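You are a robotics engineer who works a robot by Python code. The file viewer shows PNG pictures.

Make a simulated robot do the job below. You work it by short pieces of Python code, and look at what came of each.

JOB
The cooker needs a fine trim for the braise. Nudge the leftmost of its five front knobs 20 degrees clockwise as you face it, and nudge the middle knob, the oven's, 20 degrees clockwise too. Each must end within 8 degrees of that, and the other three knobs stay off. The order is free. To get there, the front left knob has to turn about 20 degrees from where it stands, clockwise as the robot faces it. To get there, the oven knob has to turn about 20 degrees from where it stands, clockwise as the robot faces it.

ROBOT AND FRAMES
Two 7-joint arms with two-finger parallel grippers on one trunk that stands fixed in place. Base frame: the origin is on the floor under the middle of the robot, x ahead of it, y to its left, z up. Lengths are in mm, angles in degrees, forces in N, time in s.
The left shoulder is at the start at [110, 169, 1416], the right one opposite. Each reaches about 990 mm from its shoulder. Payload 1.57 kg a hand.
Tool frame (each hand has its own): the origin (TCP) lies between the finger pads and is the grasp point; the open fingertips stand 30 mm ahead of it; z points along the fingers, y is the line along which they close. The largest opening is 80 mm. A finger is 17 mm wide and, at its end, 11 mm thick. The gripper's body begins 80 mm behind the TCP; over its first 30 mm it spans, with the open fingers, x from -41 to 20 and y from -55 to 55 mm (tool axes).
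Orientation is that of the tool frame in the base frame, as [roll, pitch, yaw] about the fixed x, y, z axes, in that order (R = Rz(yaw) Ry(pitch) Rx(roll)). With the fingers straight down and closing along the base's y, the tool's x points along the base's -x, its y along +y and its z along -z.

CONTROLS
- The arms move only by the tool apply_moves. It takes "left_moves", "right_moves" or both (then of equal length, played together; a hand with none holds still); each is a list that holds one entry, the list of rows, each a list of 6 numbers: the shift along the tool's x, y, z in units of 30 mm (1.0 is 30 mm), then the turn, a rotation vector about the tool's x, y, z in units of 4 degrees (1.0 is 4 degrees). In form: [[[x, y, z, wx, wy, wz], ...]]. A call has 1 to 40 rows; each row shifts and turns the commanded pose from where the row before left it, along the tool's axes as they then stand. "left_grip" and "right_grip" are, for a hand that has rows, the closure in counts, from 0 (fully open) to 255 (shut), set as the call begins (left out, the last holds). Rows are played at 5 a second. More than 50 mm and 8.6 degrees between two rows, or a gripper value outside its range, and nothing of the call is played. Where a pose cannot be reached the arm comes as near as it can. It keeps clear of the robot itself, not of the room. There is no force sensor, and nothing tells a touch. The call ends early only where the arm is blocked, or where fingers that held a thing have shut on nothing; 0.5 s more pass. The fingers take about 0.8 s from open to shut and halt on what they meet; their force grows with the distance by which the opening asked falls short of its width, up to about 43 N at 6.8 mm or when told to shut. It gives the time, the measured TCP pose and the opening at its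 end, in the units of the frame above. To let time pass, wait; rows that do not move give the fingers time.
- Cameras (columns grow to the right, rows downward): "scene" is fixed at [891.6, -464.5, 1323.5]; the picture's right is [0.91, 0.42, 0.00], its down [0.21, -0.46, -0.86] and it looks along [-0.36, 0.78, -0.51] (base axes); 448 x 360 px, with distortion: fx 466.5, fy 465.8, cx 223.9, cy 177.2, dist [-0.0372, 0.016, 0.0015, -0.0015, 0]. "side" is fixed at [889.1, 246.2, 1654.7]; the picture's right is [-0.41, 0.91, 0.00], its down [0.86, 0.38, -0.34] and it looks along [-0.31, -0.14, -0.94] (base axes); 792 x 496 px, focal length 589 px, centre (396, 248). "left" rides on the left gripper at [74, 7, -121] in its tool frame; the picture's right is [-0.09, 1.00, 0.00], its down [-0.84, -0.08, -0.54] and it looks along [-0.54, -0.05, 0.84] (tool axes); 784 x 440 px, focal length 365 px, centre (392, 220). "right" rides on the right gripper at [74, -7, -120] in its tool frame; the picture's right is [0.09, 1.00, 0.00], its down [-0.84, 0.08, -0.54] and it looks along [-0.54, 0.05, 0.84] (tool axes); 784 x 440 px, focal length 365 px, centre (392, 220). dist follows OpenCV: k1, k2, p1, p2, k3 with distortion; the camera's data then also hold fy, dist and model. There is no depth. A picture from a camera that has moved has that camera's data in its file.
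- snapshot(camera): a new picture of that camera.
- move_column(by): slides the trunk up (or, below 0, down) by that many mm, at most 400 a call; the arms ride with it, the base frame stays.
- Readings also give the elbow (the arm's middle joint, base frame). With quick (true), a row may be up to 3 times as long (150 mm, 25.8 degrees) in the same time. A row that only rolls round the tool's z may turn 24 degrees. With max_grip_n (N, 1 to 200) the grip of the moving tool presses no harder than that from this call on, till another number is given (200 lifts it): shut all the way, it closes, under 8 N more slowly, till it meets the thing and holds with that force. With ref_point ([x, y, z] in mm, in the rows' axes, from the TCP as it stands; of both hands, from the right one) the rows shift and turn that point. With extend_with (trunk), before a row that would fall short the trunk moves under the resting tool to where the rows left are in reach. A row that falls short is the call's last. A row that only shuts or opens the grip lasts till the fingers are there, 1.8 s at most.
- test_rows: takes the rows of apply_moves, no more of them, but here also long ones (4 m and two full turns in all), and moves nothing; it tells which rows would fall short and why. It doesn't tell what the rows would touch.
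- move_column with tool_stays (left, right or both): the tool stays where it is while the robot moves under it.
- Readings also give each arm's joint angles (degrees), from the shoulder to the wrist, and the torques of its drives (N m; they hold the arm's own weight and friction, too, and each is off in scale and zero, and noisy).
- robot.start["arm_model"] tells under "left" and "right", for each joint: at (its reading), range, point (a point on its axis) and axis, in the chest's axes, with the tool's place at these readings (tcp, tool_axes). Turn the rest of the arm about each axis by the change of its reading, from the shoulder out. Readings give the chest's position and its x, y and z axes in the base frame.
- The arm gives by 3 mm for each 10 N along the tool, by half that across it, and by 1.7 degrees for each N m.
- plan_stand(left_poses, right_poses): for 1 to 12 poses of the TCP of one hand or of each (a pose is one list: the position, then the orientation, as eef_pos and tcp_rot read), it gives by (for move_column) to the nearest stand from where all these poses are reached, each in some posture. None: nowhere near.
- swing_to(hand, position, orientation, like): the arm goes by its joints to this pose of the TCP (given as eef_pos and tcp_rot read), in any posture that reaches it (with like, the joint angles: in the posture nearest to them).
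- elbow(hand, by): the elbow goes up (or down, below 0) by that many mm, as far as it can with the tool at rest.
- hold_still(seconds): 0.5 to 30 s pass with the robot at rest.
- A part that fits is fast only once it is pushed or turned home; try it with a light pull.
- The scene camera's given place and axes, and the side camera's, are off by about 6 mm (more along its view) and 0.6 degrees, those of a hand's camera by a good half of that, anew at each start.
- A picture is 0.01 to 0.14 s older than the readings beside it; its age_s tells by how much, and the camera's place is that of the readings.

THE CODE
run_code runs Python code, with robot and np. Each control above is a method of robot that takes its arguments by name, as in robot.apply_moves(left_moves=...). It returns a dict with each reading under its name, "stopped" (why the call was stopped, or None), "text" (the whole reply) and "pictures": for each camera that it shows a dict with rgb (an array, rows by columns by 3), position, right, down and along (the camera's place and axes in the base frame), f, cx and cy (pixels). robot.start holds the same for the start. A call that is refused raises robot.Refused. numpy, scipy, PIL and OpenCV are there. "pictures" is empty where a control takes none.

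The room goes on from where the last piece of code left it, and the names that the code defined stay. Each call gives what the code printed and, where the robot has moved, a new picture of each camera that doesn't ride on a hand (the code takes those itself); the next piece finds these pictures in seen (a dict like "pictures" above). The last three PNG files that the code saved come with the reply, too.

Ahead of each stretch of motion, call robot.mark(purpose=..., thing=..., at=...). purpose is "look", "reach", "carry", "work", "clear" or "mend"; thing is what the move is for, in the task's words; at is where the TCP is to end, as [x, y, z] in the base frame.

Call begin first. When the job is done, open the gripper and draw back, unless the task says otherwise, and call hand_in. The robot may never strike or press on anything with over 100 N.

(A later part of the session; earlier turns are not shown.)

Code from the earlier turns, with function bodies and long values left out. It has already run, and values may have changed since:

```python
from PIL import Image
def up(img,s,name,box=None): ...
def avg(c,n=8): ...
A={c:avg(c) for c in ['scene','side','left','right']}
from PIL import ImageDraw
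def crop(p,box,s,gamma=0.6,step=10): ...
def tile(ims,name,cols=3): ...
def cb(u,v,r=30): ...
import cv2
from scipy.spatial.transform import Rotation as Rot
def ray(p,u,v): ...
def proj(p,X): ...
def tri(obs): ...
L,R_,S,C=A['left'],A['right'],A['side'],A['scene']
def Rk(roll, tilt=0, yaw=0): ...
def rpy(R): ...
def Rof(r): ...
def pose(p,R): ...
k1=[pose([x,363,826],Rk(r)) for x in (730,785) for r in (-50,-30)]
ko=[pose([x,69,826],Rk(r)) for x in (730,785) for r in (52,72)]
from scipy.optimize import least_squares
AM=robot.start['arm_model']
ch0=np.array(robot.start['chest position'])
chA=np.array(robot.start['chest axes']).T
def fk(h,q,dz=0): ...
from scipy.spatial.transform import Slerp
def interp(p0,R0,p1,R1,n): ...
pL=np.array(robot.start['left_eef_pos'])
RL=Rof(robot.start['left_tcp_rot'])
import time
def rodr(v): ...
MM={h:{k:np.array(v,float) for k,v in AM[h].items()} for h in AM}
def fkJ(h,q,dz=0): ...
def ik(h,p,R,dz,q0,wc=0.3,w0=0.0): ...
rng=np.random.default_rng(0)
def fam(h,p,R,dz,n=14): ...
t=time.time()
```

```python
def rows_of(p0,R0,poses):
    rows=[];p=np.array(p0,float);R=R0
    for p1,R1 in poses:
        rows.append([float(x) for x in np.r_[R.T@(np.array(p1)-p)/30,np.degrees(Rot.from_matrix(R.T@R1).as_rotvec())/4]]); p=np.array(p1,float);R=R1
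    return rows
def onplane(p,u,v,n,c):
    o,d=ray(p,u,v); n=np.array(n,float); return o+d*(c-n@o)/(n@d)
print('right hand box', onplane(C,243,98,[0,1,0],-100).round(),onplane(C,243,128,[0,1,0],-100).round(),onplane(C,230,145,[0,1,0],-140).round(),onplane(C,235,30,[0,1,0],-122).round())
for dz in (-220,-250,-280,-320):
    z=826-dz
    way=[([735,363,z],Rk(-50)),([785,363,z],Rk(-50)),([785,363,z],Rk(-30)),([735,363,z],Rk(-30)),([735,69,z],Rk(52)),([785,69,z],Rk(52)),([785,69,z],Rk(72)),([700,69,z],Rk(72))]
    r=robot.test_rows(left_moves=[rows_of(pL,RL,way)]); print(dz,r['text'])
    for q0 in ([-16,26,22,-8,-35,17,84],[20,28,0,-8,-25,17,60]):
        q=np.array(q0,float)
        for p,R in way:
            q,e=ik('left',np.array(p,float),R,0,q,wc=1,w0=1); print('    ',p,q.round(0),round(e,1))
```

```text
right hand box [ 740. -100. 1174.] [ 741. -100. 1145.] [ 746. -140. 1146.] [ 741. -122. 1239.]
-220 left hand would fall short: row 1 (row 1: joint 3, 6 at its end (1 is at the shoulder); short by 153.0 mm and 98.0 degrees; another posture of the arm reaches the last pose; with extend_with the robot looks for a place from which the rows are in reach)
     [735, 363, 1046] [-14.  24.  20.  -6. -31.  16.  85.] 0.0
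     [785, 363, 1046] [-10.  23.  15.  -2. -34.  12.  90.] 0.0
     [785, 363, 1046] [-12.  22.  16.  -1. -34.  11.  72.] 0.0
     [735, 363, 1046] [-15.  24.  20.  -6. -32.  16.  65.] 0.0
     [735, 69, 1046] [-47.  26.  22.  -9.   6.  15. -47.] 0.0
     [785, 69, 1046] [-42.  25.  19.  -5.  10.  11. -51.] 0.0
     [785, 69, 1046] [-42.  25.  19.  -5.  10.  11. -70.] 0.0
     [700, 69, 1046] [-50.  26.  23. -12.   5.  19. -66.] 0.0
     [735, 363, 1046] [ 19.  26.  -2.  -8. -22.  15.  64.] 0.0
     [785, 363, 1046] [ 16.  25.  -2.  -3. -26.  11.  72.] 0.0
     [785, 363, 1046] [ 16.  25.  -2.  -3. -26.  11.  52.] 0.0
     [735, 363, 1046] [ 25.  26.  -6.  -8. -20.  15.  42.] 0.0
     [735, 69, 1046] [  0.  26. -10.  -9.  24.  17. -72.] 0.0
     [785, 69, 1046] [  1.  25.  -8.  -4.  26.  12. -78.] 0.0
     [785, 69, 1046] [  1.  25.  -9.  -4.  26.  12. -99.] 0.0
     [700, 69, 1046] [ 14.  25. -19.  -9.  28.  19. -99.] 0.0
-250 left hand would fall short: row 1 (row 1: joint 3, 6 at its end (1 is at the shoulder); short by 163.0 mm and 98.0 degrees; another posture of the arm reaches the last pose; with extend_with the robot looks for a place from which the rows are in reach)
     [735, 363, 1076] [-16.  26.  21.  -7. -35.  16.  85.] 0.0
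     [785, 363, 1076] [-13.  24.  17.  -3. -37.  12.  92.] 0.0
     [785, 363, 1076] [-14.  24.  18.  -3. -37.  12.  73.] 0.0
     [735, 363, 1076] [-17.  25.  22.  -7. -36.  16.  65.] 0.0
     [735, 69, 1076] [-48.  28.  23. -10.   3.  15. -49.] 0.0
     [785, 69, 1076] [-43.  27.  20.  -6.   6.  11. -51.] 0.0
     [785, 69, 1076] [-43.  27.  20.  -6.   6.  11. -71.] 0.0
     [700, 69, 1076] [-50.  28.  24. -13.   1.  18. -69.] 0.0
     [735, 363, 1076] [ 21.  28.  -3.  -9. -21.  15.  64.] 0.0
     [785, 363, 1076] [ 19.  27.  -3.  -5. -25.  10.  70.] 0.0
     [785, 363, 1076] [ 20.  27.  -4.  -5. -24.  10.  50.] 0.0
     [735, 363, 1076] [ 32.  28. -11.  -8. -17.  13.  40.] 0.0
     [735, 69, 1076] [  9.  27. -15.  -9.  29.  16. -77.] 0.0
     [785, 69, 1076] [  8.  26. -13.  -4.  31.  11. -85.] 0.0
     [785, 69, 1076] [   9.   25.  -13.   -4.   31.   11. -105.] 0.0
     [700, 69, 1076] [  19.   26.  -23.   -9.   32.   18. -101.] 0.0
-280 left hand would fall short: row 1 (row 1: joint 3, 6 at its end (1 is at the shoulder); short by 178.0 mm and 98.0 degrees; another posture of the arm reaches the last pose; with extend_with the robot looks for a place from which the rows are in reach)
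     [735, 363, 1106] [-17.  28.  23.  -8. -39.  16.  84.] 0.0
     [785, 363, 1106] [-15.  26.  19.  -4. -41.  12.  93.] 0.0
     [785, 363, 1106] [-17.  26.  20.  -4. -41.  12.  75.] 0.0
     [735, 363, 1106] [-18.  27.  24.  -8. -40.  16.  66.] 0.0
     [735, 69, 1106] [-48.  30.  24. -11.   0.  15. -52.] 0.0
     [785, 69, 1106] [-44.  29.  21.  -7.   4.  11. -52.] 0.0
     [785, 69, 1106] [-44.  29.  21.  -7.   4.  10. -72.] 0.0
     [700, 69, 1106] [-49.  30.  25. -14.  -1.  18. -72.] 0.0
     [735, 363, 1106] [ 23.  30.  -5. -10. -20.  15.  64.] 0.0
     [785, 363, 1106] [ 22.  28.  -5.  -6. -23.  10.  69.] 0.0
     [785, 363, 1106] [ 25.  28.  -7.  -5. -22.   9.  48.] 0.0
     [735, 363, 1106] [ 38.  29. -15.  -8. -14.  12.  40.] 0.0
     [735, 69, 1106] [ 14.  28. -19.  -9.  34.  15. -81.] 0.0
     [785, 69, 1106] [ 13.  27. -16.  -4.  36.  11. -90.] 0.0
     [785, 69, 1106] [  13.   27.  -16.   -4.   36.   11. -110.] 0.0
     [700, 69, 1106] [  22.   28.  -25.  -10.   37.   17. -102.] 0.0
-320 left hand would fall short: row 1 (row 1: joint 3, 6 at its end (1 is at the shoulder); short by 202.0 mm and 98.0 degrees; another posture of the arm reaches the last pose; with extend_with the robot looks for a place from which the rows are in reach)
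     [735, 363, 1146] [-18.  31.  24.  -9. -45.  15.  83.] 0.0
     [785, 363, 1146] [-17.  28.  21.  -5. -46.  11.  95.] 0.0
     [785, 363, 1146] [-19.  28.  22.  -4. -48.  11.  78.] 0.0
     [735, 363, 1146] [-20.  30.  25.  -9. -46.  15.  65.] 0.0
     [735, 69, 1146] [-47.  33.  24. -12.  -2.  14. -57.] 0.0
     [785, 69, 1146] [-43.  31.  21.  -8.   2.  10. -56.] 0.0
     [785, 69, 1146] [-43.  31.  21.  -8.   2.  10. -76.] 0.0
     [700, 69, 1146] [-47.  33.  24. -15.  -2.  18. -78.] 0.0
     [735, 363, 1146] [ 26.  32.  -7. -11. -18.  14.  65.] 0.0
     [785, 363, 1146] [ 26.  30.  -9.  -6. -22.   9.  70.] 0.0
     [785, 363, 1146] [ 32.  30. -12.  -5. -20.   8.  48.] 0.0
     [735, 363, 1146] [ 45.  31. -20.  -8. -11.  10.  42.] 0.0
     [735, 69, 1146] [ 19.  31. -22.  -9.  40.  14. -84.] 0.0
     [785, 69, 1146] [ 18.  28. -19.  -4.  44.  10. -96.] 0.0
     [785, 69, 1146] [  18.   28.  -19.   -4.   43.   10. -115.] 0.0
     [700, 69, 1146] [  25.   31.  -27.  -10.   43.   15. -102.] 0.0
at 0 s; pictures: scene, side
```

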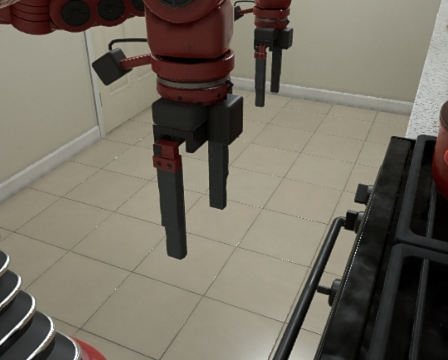

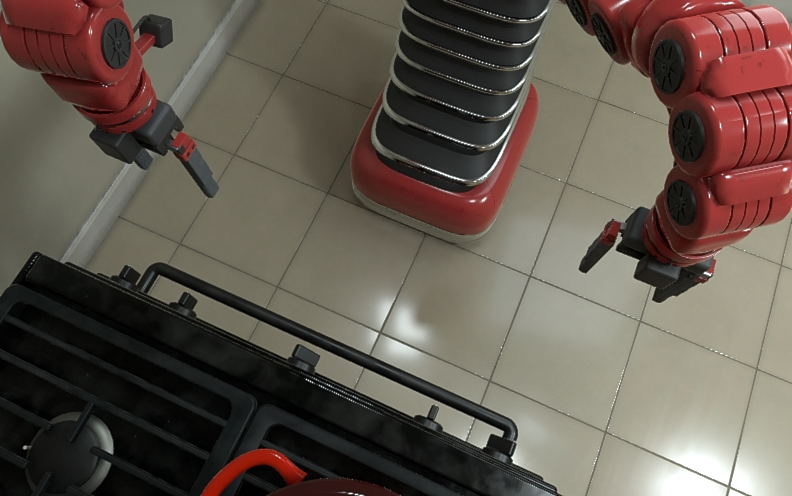

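```python
qS=np.array(AM['left']['at'])
for dz in (0,-100,-180,-250):
    z=826-dz
    way=[([725,363,z],Rk(-50)),([785,363,z],Rk(-50)),([785,363,z],Rk(-30)),([735,363,z],Rk(-30)),([735,69,z],Rk(52)),([785,69,z],Rk(52)),([785,69,z],Rk(72)),([700,69,z],Rk(72))]
    q=np.array([-14,24,20,-6,-31,16,85.]); print('dz',dz); qs=[]
    for p,R in way:
        q,e=ik('left',np.array(p,float),R,0,q,wc=1,w0=1); qs.append(q); print('    ',p,q.round(0),round(e,1),fkJ('left',q)[2][[2,3,4]].round().tolist())
    path=[fkJ('left',qS+(qs[0]-qS)*s)[:2] for s in np.linspace(0,1,21)[1:]]
    print([p.round().tolist() for p,R in path[::3]])
    r=robot.test_rows(left_moves=[rows_of(pL,RL,path+way[1:])]); print(dz,r['text'])
```

```text
dz 0
     [725, 363, 826] [  7.  11.   4.   9. -25.   8.  80.] 35.3 [[224.0, 218.0, 1150.0], [382.0, 268.0, 996.0], [434.0, 280.0, 974.0]]
     [785, 363, 826] [  5.  12.   4.   8. -25.   5.  80.] 70.3 [[232.0, 214.0, 1155.0], [405.0, 257.0, 1015.0], [459.0, 268.0, 997.0]]
     [785, 363, 826] [  5.  12.   4.   8. -25.   5.  60.] 70.3 [[232.0, 214.0, 1155.0], [405.0, 257.0, 1015.0], [459.0, 268.0, 997.0]]
     [735, 363, 826] [  6.  11.   4.   9. -25.   7.  60.] 40.8 [[225.0, 217.0, 1151.0], [386.0, 266.0, 999.0], [438.0, 278.0, 978.0]]
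     [735, 69, 826] [-24.  11.   7.   7.  36.   9. -73.] 24.6 [[233.0, 153.0, 1150.0], [402.0, 134.0, 1000.0], [452.0, 125.0, 975.0]]
     [785, 69, 826] [-23.  12.   7.   7.  35.   6. -73.] 54.4 [[239.0, 153.0, 1155.0], [419.0, 139.0, 1018.0], [472.0, 131.0, 997.0]]
     [785, 69, 826] [-23.  12.   7.   7.  35.   6. -93.] 54.4 [[239.0, 153.0, 1155.0], [419.0, 139.0, 1018.0], [472.0, 131.0, 997.0]]
     [700, 69, 826] [-25.  10.   7.   7.  37.  10. -93.] 5.8 [[228.0, 152.0, 1147.0], [387.0, 131.0, 988.0], [436.0, 120.0, 960.0]]
[[597.0, 425.0, 991.0], [633.0, 480.0, 951.0], [666.0, 516.0, 921.0], [696.0, 524.0, 896.0], [717.0, 502.0, 873.0], [725.0, 452.0, 855.0], [714.0, 380.0, 847.0]]
0 left hand would fall short: row 17, 21, 22, 23, 24, 25, 26, 27 (row 17: the arm can't take that pose from this posture; short by 19.0 mm and 6.0 degrees; another posture of the arm reaches the last pose; with extend_with the robot looks for a place from which the rows are in reach)
dz -100
     [725, 363, 926] [ -5.  16.  13.   1. -20.  14.  82.] 0.0 [[253.0, 191.0, 1169.0], [447.0, 266.0, 1079.0], [490.0, 287.0, 1047.0]]
     [785, 363, 926] [  7.  15.   3.   7. -36.   6.  88.] 15.7 [[241.0, 221.0, 1164.0], [431.0, 266.0, 1049.0], [485.0, 278.0, 1034.0]]
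     [785, 363, 926] [  7.  15.   3.   7. -36.   6.  68.] 15.7 [[241.0, 221.0, 1164.0], [431.0, 266.0, 1049.0], [485.0, 278.0, 1034.0]]
     [735, 363, 926] [  9.  18.   4.   0. -25.  13.  55.] 0.0 [[248.0, 226.0, 1175.0], [448.0, 289.0, 1087.0], [493.0, 304.0, 1055.0]]
     [735, 69, 926] [-23.  19.   5.  -3.  20.  15. -60.] 0.0 [[261.0, 142.0, 1181.0], [471.0, 96.0, 1110.0], [511.0, 90.0, 1069.0]]
     [785, 69, 926] [-23.  17.   7.   4.  30.   8. -71.] 0.0 [[254.0, 146.0, 1170.0], [456.0, 118.0, 1073.0], [509.0, 111.0, 1050.0]]
     [785, 69, 926] [-25.  16.   8.   4.  30.   8. -89.] 0.0 [[253.0, 142.0, 1170.0], [456.0, 115.0, 1073.0], [508.0, 108.0, 1051.0]]
     [700, 69, 926] [-33.  19.  10.  -7.  19.  19. -72.] 0.0 [[255.0, 117.0, 1182.0], [467.0, 70.0, 1117.0], [499.0, 70.0, 1070.0]]
[[598.0, 423.0, 992.0], [634.0, 474.0, 958.0], [665.0, 511.0, 940.0], [695.0, 525.0, 932.0], [720.0, 508.0, 929.0], [736.0, 461.0, 926.0], [732.0, 390.0, 925.0]]
-100 every row is in reach
dz -180
     [725, 363, 1006] [-12.  21.  18.  -5. -27.  17.  84.] 0.0 [[270.0, 170.0, 1192.0], [476.0, 258.0, 1163.0], [513.0, 283.0, 1126.0]]
     [785, 363, 1006] [ -6.  20.  12.   1. -31.  10.  89.] 0.0 [[266.0, 187.0, 1186.0], [475.0, 257.0, 1135.0], [524.0, 276.0, 1112.0]]
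     [785, 363, 1006] [ -8.  20.  13.   1. -31.  10.  71.] 0.0 [[265.0, 184.0, 1185.0], [474.0, 255.0, 1132.0], [523.0, 274.0, 1110.0]]
     [735, 363, 1006] [-12.  21.  17.  -4. -27.  16.  64.] 0.0 [[269.0, 172.0, 1191.0], [477.0, 258.0, 1160.0], [515.0, 282.0, 1125.0]]
     [735, 69, 1006] [-45.  23.  20.  -8.  11.  15. -46.] 0.0 [[246.0, 80.0, 1200.0], [471.0, 51.0, 1191.0], [511.0, 55.0, 1149.0]]
     [785, 69, 1006] [-40.  22.  17.  -3.  15.  11. -52.] 0.0 [[253.0, 95.0, 1196.0], [477.0, 69.0, 1174.0], [526.0, 69.0, 1144.0]]
     [785, 69, 1006] [-40.  22.  17.  -3.  15.  11. -72.] 0.0 [[253.0, 95.0, 1196.0], [477.0, 68.0, 1174.0], [526.0, 68.0, 1143.0]]
     [700, 69, 1006] [-49.  23.  21. -10.  10.  18. -64.] 0.0 [[241.0, 72.0, 1201.0], [466.0, 42.0, 1195.0], [499.0, 49.0, 1148.0]]
[[597.0, 423.0, 994.0], [627.0, 475.0, 966.0], [651.0, 515.0, 956.0], [676.0, 531.0, 960.0], [703.0, 516.0, 973.0], [725.0, 467.0, 986.0], [730.0, 392.0, 1001.0]]
-180 every row is in reach
dz -250
     [725, 363, 1076] [-16.  26.  22.  -8. -35.  17.  83.] 0.0 [[277.0, 158.0, 1215.0], [479.0, 259.0, 1234.0], [515.0, 284.0, 1196.0]]
     [785, 363, 1076] [-12.  24.  17.  -3. -37.  12.  91.] 0.0 [[275.0, 168.0, 1207.0], [487.0, 248.0, 1206.0], [534.0, 270.0, 1181.0]]
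     [785, 363, 1076] [-14.  24.  18.  -3. -37.  12.  73.] 0.0 [[275.0, 164.0, 1205.0], [486.0, 245.0, 1202.0], [533.0, 267.0, 1178.0]]
     [735, 363, 1076] [-17.  25.  22.  -7. -36.  16.  65.] 0.0 [[276.0, 156.0, 1213.0], [480.0, 254.0, 1229.0], [518.0, 279.0, 1193.0]]
     [735, 69, 1076] [-48.  28.  23. -10.   3.  15. -49.] 0.0 [[246.0, 70.0, 1225.0], [470.0, 59.0, 1261.0], [510.0, 61.0, 1220.0]]
     [785, 69, 1076] [-43.  27.  20.  -6.   6.  11. -51.] 0.0 [[253.0, 82.0, 1220.0], [478.0, 66.0, 1245.0], [527.0, 66.0, 1214.0]]
     [785, 69, 1076] [-43.  27.  20.  -6.   6.  11. -71.] 0.0 [[253.0, 81.0, 1219.0], [478.0, 66.0, 1244.0], [527.0, 66.0, 1214.0]]
     [700, 69, 1076] [-50.  28.  24. -13.   1.  18. -69.] 0.0 [[243.0, 65.0, 1227.0], [466.0, 58.0, 1267.0], [499.0, 60.0, 1219.0]]
[[595.0, 423.0, 996.0], [620.0, 478.0, 975.0], [638.0, 520.0, 973.0], [661.0, 538.0, 987.0], [689.0, 524.0, 1011.0], [717.0, 473.0, 1038.0], [728.0, 393.0, 1066.0]]
-250 every row is in reach
at 0 s; pictures: scene, side
```

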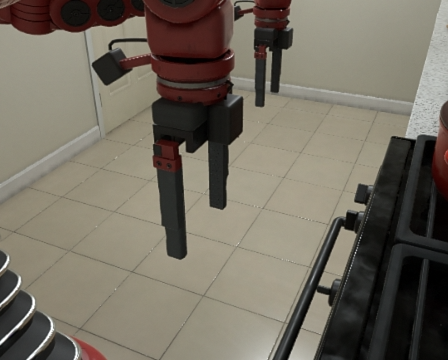

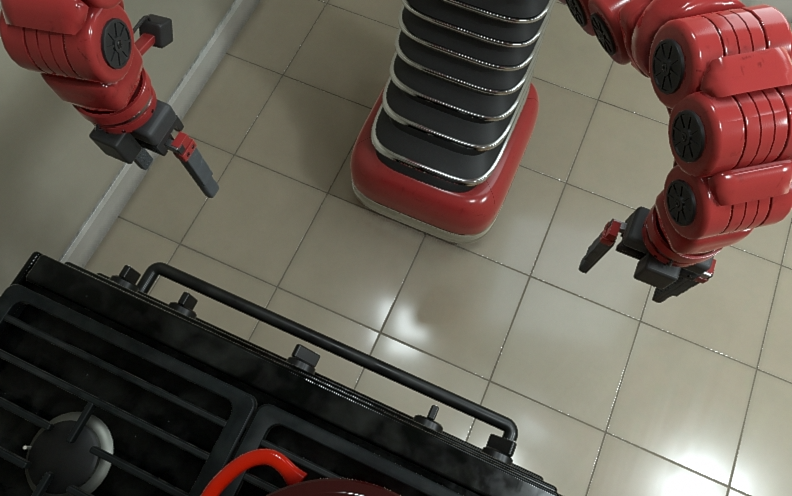

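```python
gain=np.linalg.norm(MM['left']['axis'],axis=1)
def plan_line(qa,pa,Ra,pb,Rb,qb0,dz,n=20,bow=np.zeros(3)):
    rg=MM['left']['range']; mid=rg.mean(1); half=(rg[:,1]-rg[:,0])/2
    ss=np.linspace(0,1,n+1)[1:]
    Q0=np.clip(np.array([qa+(qb0-qa)*s for s in ss]),rg[:,0]+.6,rg[:,1]-.6)
    def f(x):
        Q=x.reshape(n,7); F=[fkJ('left',q,dz) for q in Q]
        Pp=np.array([pa]+[a[0] for a in F]); Rs=[Ra]+[a[1] for a in F]
        dR=np.array([np.degrees(cv2.Rodrigues(Rs[i+1]@Rs[i].T)[0].ravel()) for i in range(n)])
        dq=np.diff(np.r_[[qa],Q],axis=0)*gain
        return np.r_[np.diff(Pp,axis=0).ravel()*1.0,dR.ravel()*1.0,dq.ravel()*0.8,20*(Pp[-1]-pb),100*np.degrees(cv2.Rodrigues(Rs[-1]@Rb.T)[0].ravel()),(2*((Q-mid)/half)**4).ravel()]
    s=least_squares(f,Q0.ravel(),bounds=(np.tile(rg[:,0]+.5,n),np.tile(rg[:,1]-.5,n)),max_nfev=25)
    return s.x.reshape(n,7)
t=time.time()
Q=plan_line(qS,fkJ('left',qS)[0],fkJ('left',qS)[1],np.array([735,363,1006.]),Rk(-50),np.array([-12,21,18,-5,-27,17,84.]),0,n=16)
for q in Q: 
    a=fkJ('left',q); print(q.round(0),a[0].round(0),a[1][:,2].round(2),a[2][5].round())
print(time.time()-t, fkJ('left',qS)[0]-pL)
z=1006
way=[([785,363,z],Rk(-50)),([785,363,z],Rk(-30)),([735,363,z],Rk(-30)),([735,69,z],Rk(52)),([785,69,z],Rk(52)),([785,69,z],Rk(72)),([700,69,z],Rk(72))]
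path=[fkJ('left',q)[:2] for q in Q]
rw=rows_of(pL,RL,path+way);print(np.round([[30*np.linalg.norm(r[:3]),4*np.linalg.norm(r[3:])] for r in rw],1).tolist())
print(robot.test_rows(left_moves=[rw])['text'])
```

```text
[-25.  25.  35.   7.  18. -37. -32.] [ 596.  403. 1005.] [ 0.04  0.   -1.  ] [ 586.  402. 1220.]
[-26.  26.  35.   5.  13. -34. -27.] [ 607.  401. 1004.] [ 0.1   0.02 -0.99] [ 586.  396. 1218.]
[-26.  28.  34.   3.   9. -31. -22.] [ 618.  399. 1003.] [ 0.15  0.05 -0.99] [ 586.  387. 1215.]
[-26.  30.  33.   1.   5. -28. -16.] [ 629.  396. 1002.] [ 0.21  0.09 -0.97] [ 585.  376. 1211.]
[-25.  31.  31.  -0.   1. -24. -10.] [ 640.  394. 1001.] [ 0.27  0.14 -0.95] [ 583.  364. 1206.]
[-24.  32.  30.  -2.  -2. -20.  -3.] [ 651.  391. 1001.] [ 0.33  0.19 -0.92] [ 579.  350. 1199.]
[-23.  32.  28.  -4.  -5. -17.   4.] [ 661.  389. 1000.] [ 0.4   0.24 -0.88] [ 575.  337. 1191.]
[-22.  32.  27.  -6.  -8. -13.  12.] [ 670.  386. 1000.] [ 0.47  0.29 -0.83] [ 569.  324. 1179.]
[-21.  32.  25.  -7. -11.  -9.  21.] [ 680.  383. 1000.] [ 0.55  0.32 -0.77] [ 562.  314. 1166.]
[-19.  32.  23.  -8. -13.  -5.  29.] [ 689.  381. 1000.] [ 0.63  0.34 -0.69] [ 553.  307. 1150.]
[-17.  31.  21.  -9. -16.  -1.  38.] [ 698.  378. 1001.] [ 0.72  0.34 -0.61] [ 544.  305. 1131.]
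[-15.  30.  20. -10. -19.   3.  47.] [ 707.  375. 1001.] [ 0.8   0.31 -0.51] [ 534.  309. 1111.]
[-13.  28.  18. -10. -21.   7.  55.] [ 715.  372. 1002.] [ 0.88  0.26 -0.4 ] [ 526.  317. 1088.]
[-10.  26.  16.  -9. -23.  11.  63.] [ 723.  370. 1003.] [ 0.94  0.18 -0.28] [ 520.  331. 1062.]
[ -7.  25.  14.  -8. -25.  14.  70.] [ 729.  366. 1004.] [ 0.99  0.09 -0.14] [ 517.  347. 1034.]
[ -3.  23.  12.  -6. -26.  16.  77.] [ 735.  363. 1006.] [ 1.  0. -0.] [ 520.  363. 1006.]
6.3024280071258545 [-3.79242  0.47148  2.763  ]
[[8.3, 6.9], [11.7, 6.8], [11.5, 6.6], [11.2, 6.5], [11.0, 6.5], [10.7, 6.6], [10.4, 6.7], [10.2, 6.9], [9.9, 7.1], [9.6, 7.3], [9.4, 7.7], [9.1, 8.3], [8.7, 9.0], [8.2, 9.8], [7.5, 10.4], [6.8, 10.6], [50.0, 0.0], [0.0, 20.0], [50.0, 0.0], [294.0, 82.0], [50.0, 0.0], [0.0, 20.0], [85.0, 0.0]]
every row is in reach
at 0 s; pictures: scene, side
```

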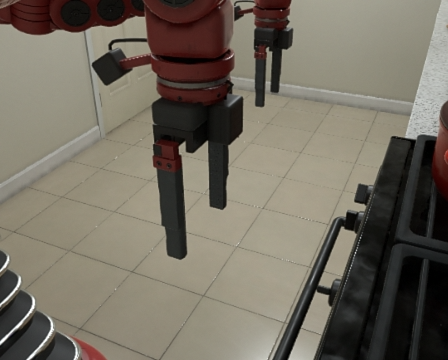

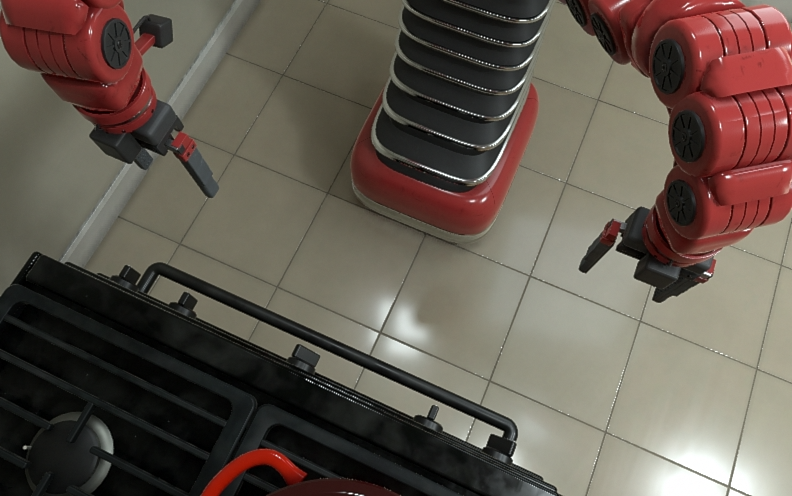

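```python
robot.mark(purpose="reach",thing="leftmost front knob",at=[785,363,826])
st=robot.move_column(by=-180); print(st['text'])
B={c:avg(c,6) for c in ['left','right']}
up(B['left']['rgb'].astype(np.uint8),2,'l1.png');up(B['right']['rgb'].astype(np.uint8),2,'r1.png')
```

```text
clock: 2.7
left_eef_pos: [587.5, 404.2, 825.3]
left_tcp_rot: [-179.9, -0.3, -180.0]
left_grip_width: 80.0
left_joint angles: [-24.2, 22.6, 36.5, 9.4, 24.4, -39.5, -35.3]
left_joint torques: [-0.13, 8.66, 3.26, 4.17, 0.09, -0.1, 0.0]
left_elbow: [427.5, 297.8, 1043.6]
right_eef_pos: [700.8, -122.2, 886.6]
right_tcp_rot: [-179.9, -0.2, 179.9]
right_grip_width: 80.0
right_joint angles: [19.8, 29.0, -16.7, 8.0, -1.9, -39.8, 12.9]
right_joint torques: [-2.21, 17.76, -1.28, 3.49, 0.25, 0.09, -0.05]
right_elbow: [509.7, -163.3, 1103.7]
trunk travel left (down, up): [-550.0, 340.0]
chest position: [4.2, 0.8, 1150.5]
chest axes: [[1.0, 0.0, -0.0033], [0.0, 1.0, -0.0004], [0.0033, 0.0004, 1.0]]
at 3 s; pictures: scene, side, l1.png, r1.png
```

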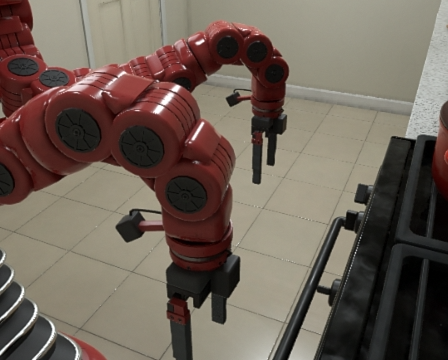

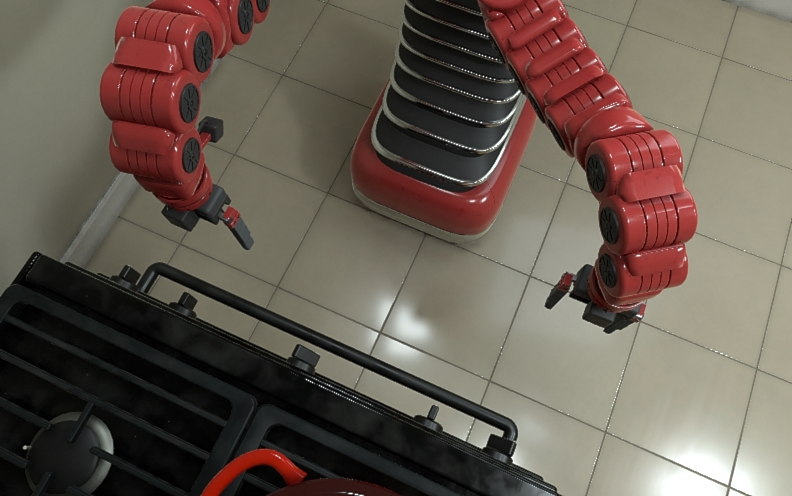

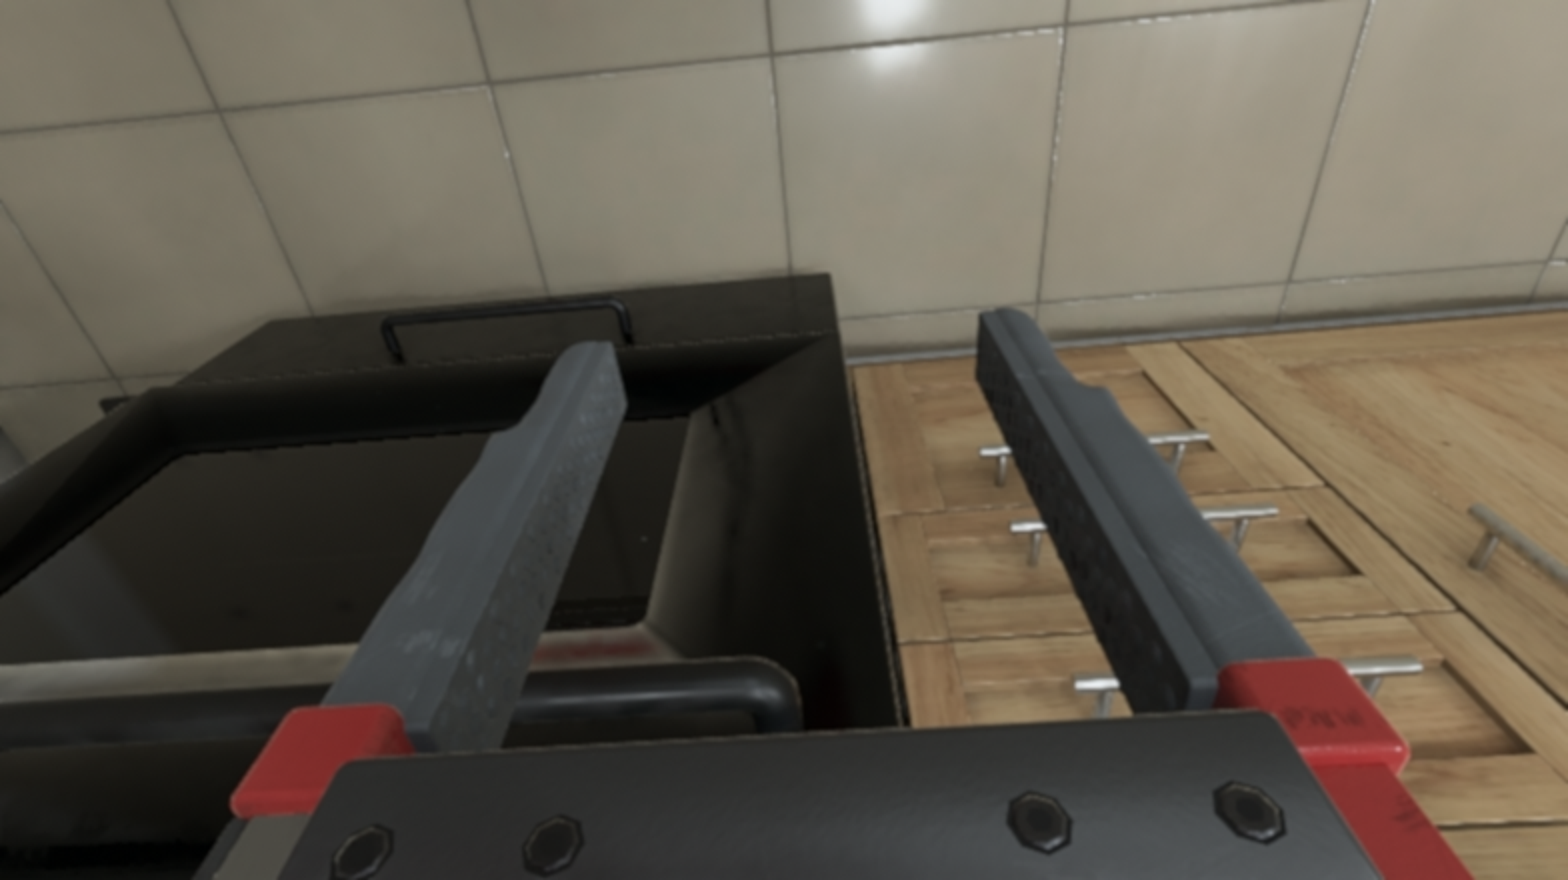

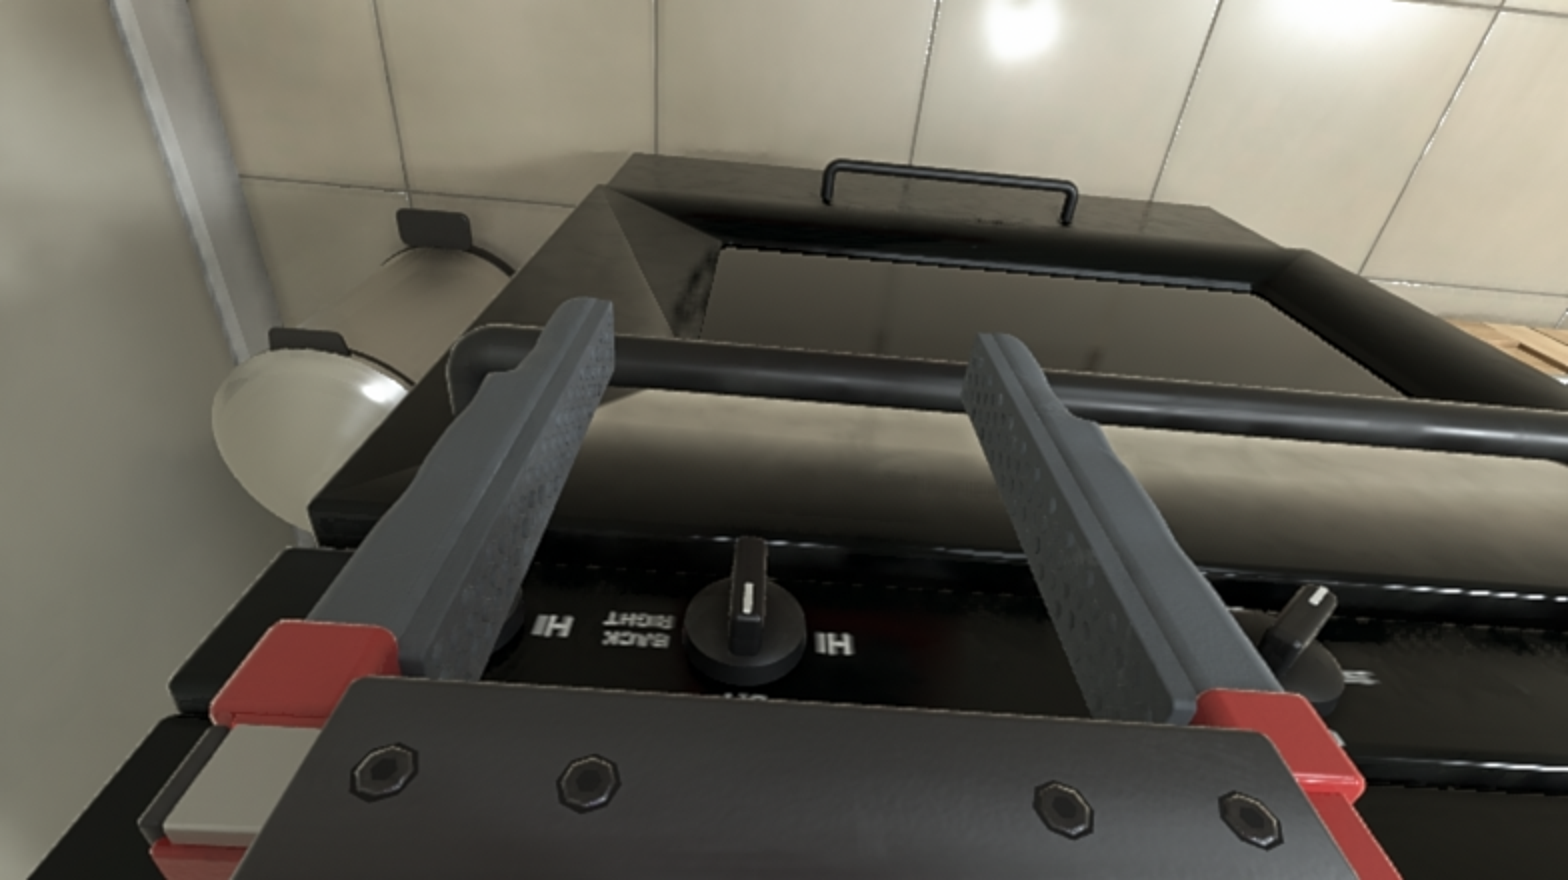

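```python
def cur(s): return np.array(s['left_eef_pos']),Rof(s['left_tcp_rot'])
p0,R0=cur(st)
Rs=Rot.from_matrix([R0]+[R for p,R in path[:-1]]+[Rk(-50)])
ang=np.r_[0,np.cumsum([(Rs[i+1]*Rs[i].inv()).magnitude() for i in range(len(Rs)-1)])]; ang/=ang[-1]
Ps=np.array([pL]+[p for p,R in path]); fr=(Ps[:,0]-Ps[0,0])/(Ps[-1,0]-Ps[0,0])
w=np.r_[0.5,np.ones(15),0.7,0.35]; ss=np.clip(np.cumsum(w)/w.sum(),0,1)
sl=Slerp(ang,Rs); pe=np.array([735,363,826.])
poses=[(p0+(pe-p0)*np.interp(s,ang,fr),sl(s).as_matrix()) for s in ss]
rw=rows_of(p0,R0,poses);print(np.round([[30*np.linalg.norm(r[:3]),4*np.linalg.norm(r[3:])] for r in rw],1).tolist())
t=robot.test_rows(left_moves=[rw])['text'];print(t)
if t.startswith('every row'):
    st=robot.apply_moves(left_moves=[rw],left_grip=125); print(st['stopped'],st['text']); cmd=poses[-1]
    D={c:avg(c,6) for c in ['left','side','scene']}
    up((255*(D['left']['rgb']/255)**.7).astype(np.uint8),2,'l2.png')
```

```text
[[4.5, 3.7], [11.4, 7.5], [13.2, 7.5], [13.1, 7.5], [12.7, 7.5], [12.1, 7.5], [11.5, 7.5], [10.9, 7.5], [10.3, 7.4], [9.6, 7.4], [8.7, 7.4], [7.9, 7.5], [7.0, 7.5], [6.0, 7.5], [5.3, 7.5], [4.7, 7.5], [2.9, 5.2], [1.4, 2.6]]
every row is in reach
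None clock: 7.3
left_eef_pos: [735.2, 363.6, 825.2]
left_tcp_rot: [-89.9, 40.1, -89.8]
left_grip_width: 41.2
left_joint angles: [-34.2, -0.2, 36.2, 11.1, 40.1, 5.4, 86.6]
left_joint torques: [-0.43, 5.27, 9.65, 3.47, 0.18, 0.65, 0.04]
left_elbow: [296.9, 330.3, 865.2]
right_eef_pos: [702.2, -123.8, 884.2]
right_tcp_rot: [-179.9, -0.2, 179.9]
right_grip_width: 80.0
right_joint angles: [20.2, 29.2, -17.0, 7.7, -1.5, -39.5, 13.1]
right_joint torques: [-2.35, 18.01, -1.15, 3.31, 0.32, 0.17, -0.06]
right_elbow: [512.5, -165.8, 1104.5]
left joints allow a turn about the tool's z of: [330.0, -80.0]
trunk travel left (down, up): [-550.0, 340.0]
chest position: [3.9, 0.9, 1150.0]
chest axes: [[1.0, -0.0003, -0.003], [0.0003, 1.0, -0.0005], [0.003, 0.0005, 1.0]]
at 7 s; pictures: scene, side, l2.png
```

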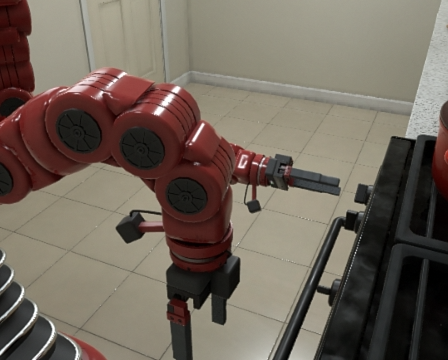

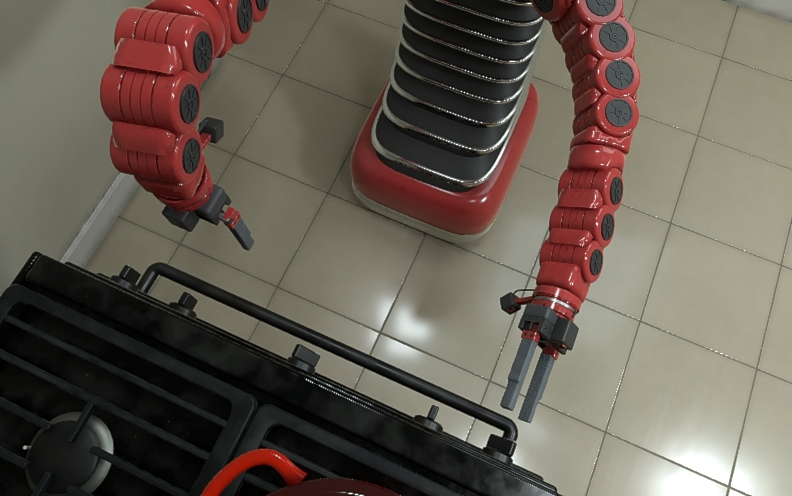

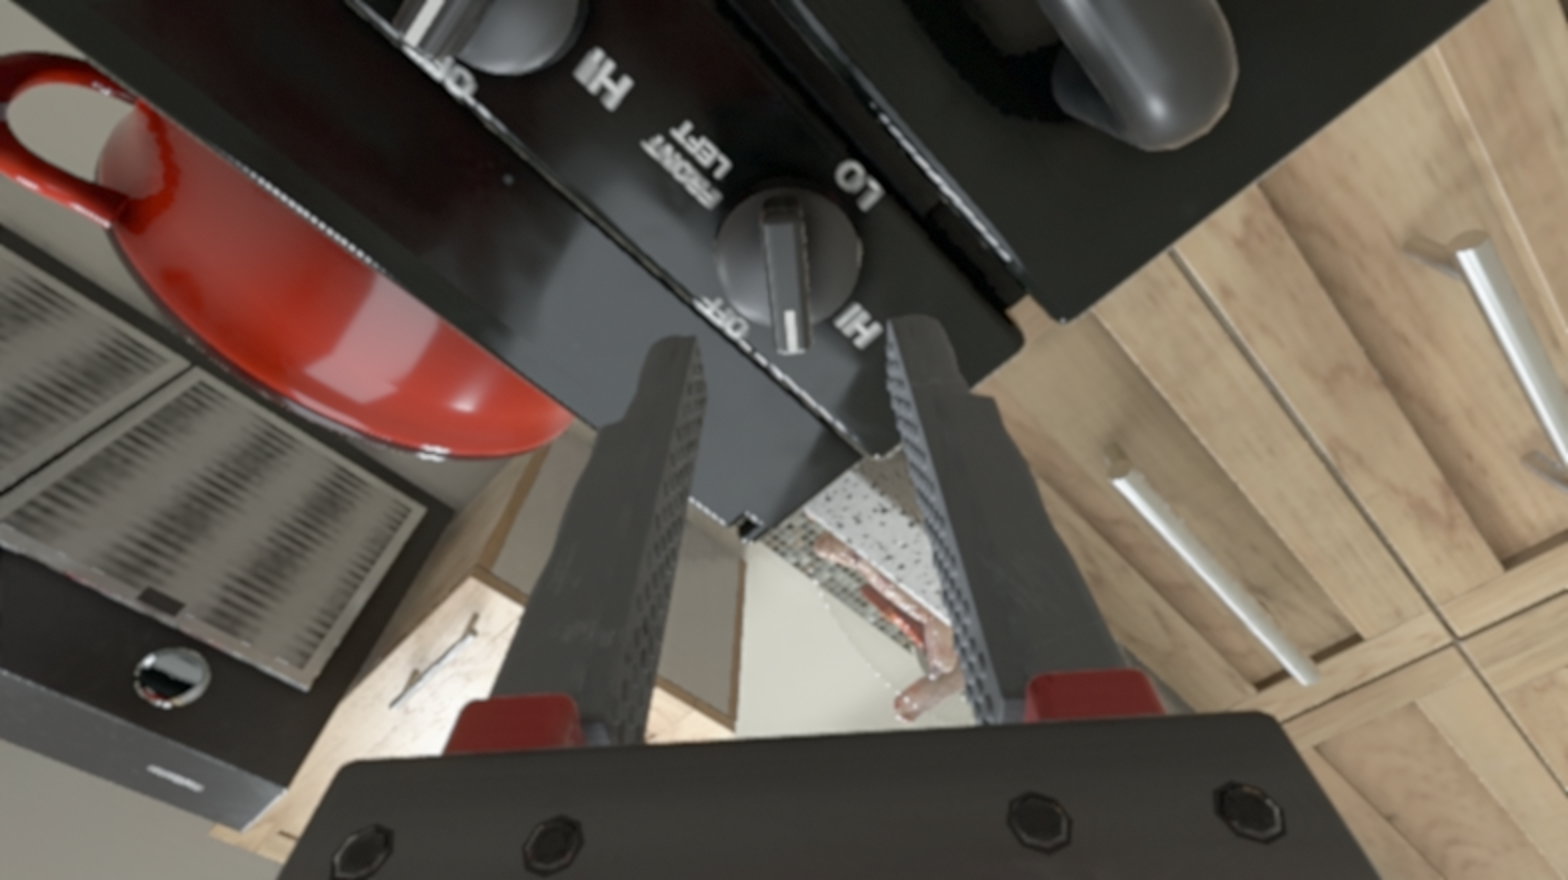

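```python
def rect(p,x,yc,zc,r=35,s=10,gamma=.6):
    # as the robot faces it: right = -y, up = +z
    g=(np.arange(2*r*s)+.5)/s-r
    Y,Z=np.meshgrid(yc-g,zc-g)
    uv=proj(p,np.c_[np.full(Y.size,x),Y.ravel(),Z.ravel()]).astype(np.float32)
    img=cv2.remap(np.asarray(p['rgb'],np.float32),uv[:,0].reshape(Y.shape),uv[:,1].reshape(Y.shape),cv2.INTER_CUBIC)
    im=Image.fromarray((255*(np.clip(img,0,255)/255)**gamma).astype(np.uint8)); d=ImageDraw.Draw(im)
    for k in range(-r+5,r,10):
        X=(k+r)*s; d.line([(X,0),(X,8)],fill=(255,255,0)); d.text((X+2,8),'%.0f'%(yc-k),fill=(255,255,0)); d.line([(0,X),(8,X)],fill=(255,255,0)); d.text((10,X-4),'%.0f'%(zc-k),fill=(255,255,0))
    d.line([(r*s-6,r*s),(r*s+6,r*s)],fill=(255,0,0));d.line([(r*s,r*s-6),(r*s,r*s+6)],fill=(255,0,0))
    return im
tile([crop(D['left'],(330,80,460,210),9)],'a.png',1)
tile([rect(D['left'],799,363,826),rect(A['left'],799,363,826),rect(A['left'],799,69,826),rect(B['right'],799,69,826)],'b.png',2)
tile([crop(D['side'],(470,370,560,475),9),crop(D['scene'],(300,160,390,240),9)],'c.png',2)
p,R=cur(st)
for c in ['left','side','scene']:
    print(c,[proj(D[c],p+R@[sx*8.5,sy*20.6,30])[0].round(1).tolist() for sy in (-1,1) for sx in (1,-1)])
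```

```text
left [[347.3, 163.1], [353.0, 196.3], [439.8, 155.1], [440.5, 189.1]]
side [[499.5, 404.7], [510.0, 408.0], [513.6, 414.8], [524.0, 418.1]]
scene [[338.3, 188.8], [340.5, 181.0], [339.4, 195.6], [341.5, 188.1]]
at 7 s; pictures: a.png, b.png, c.png
```

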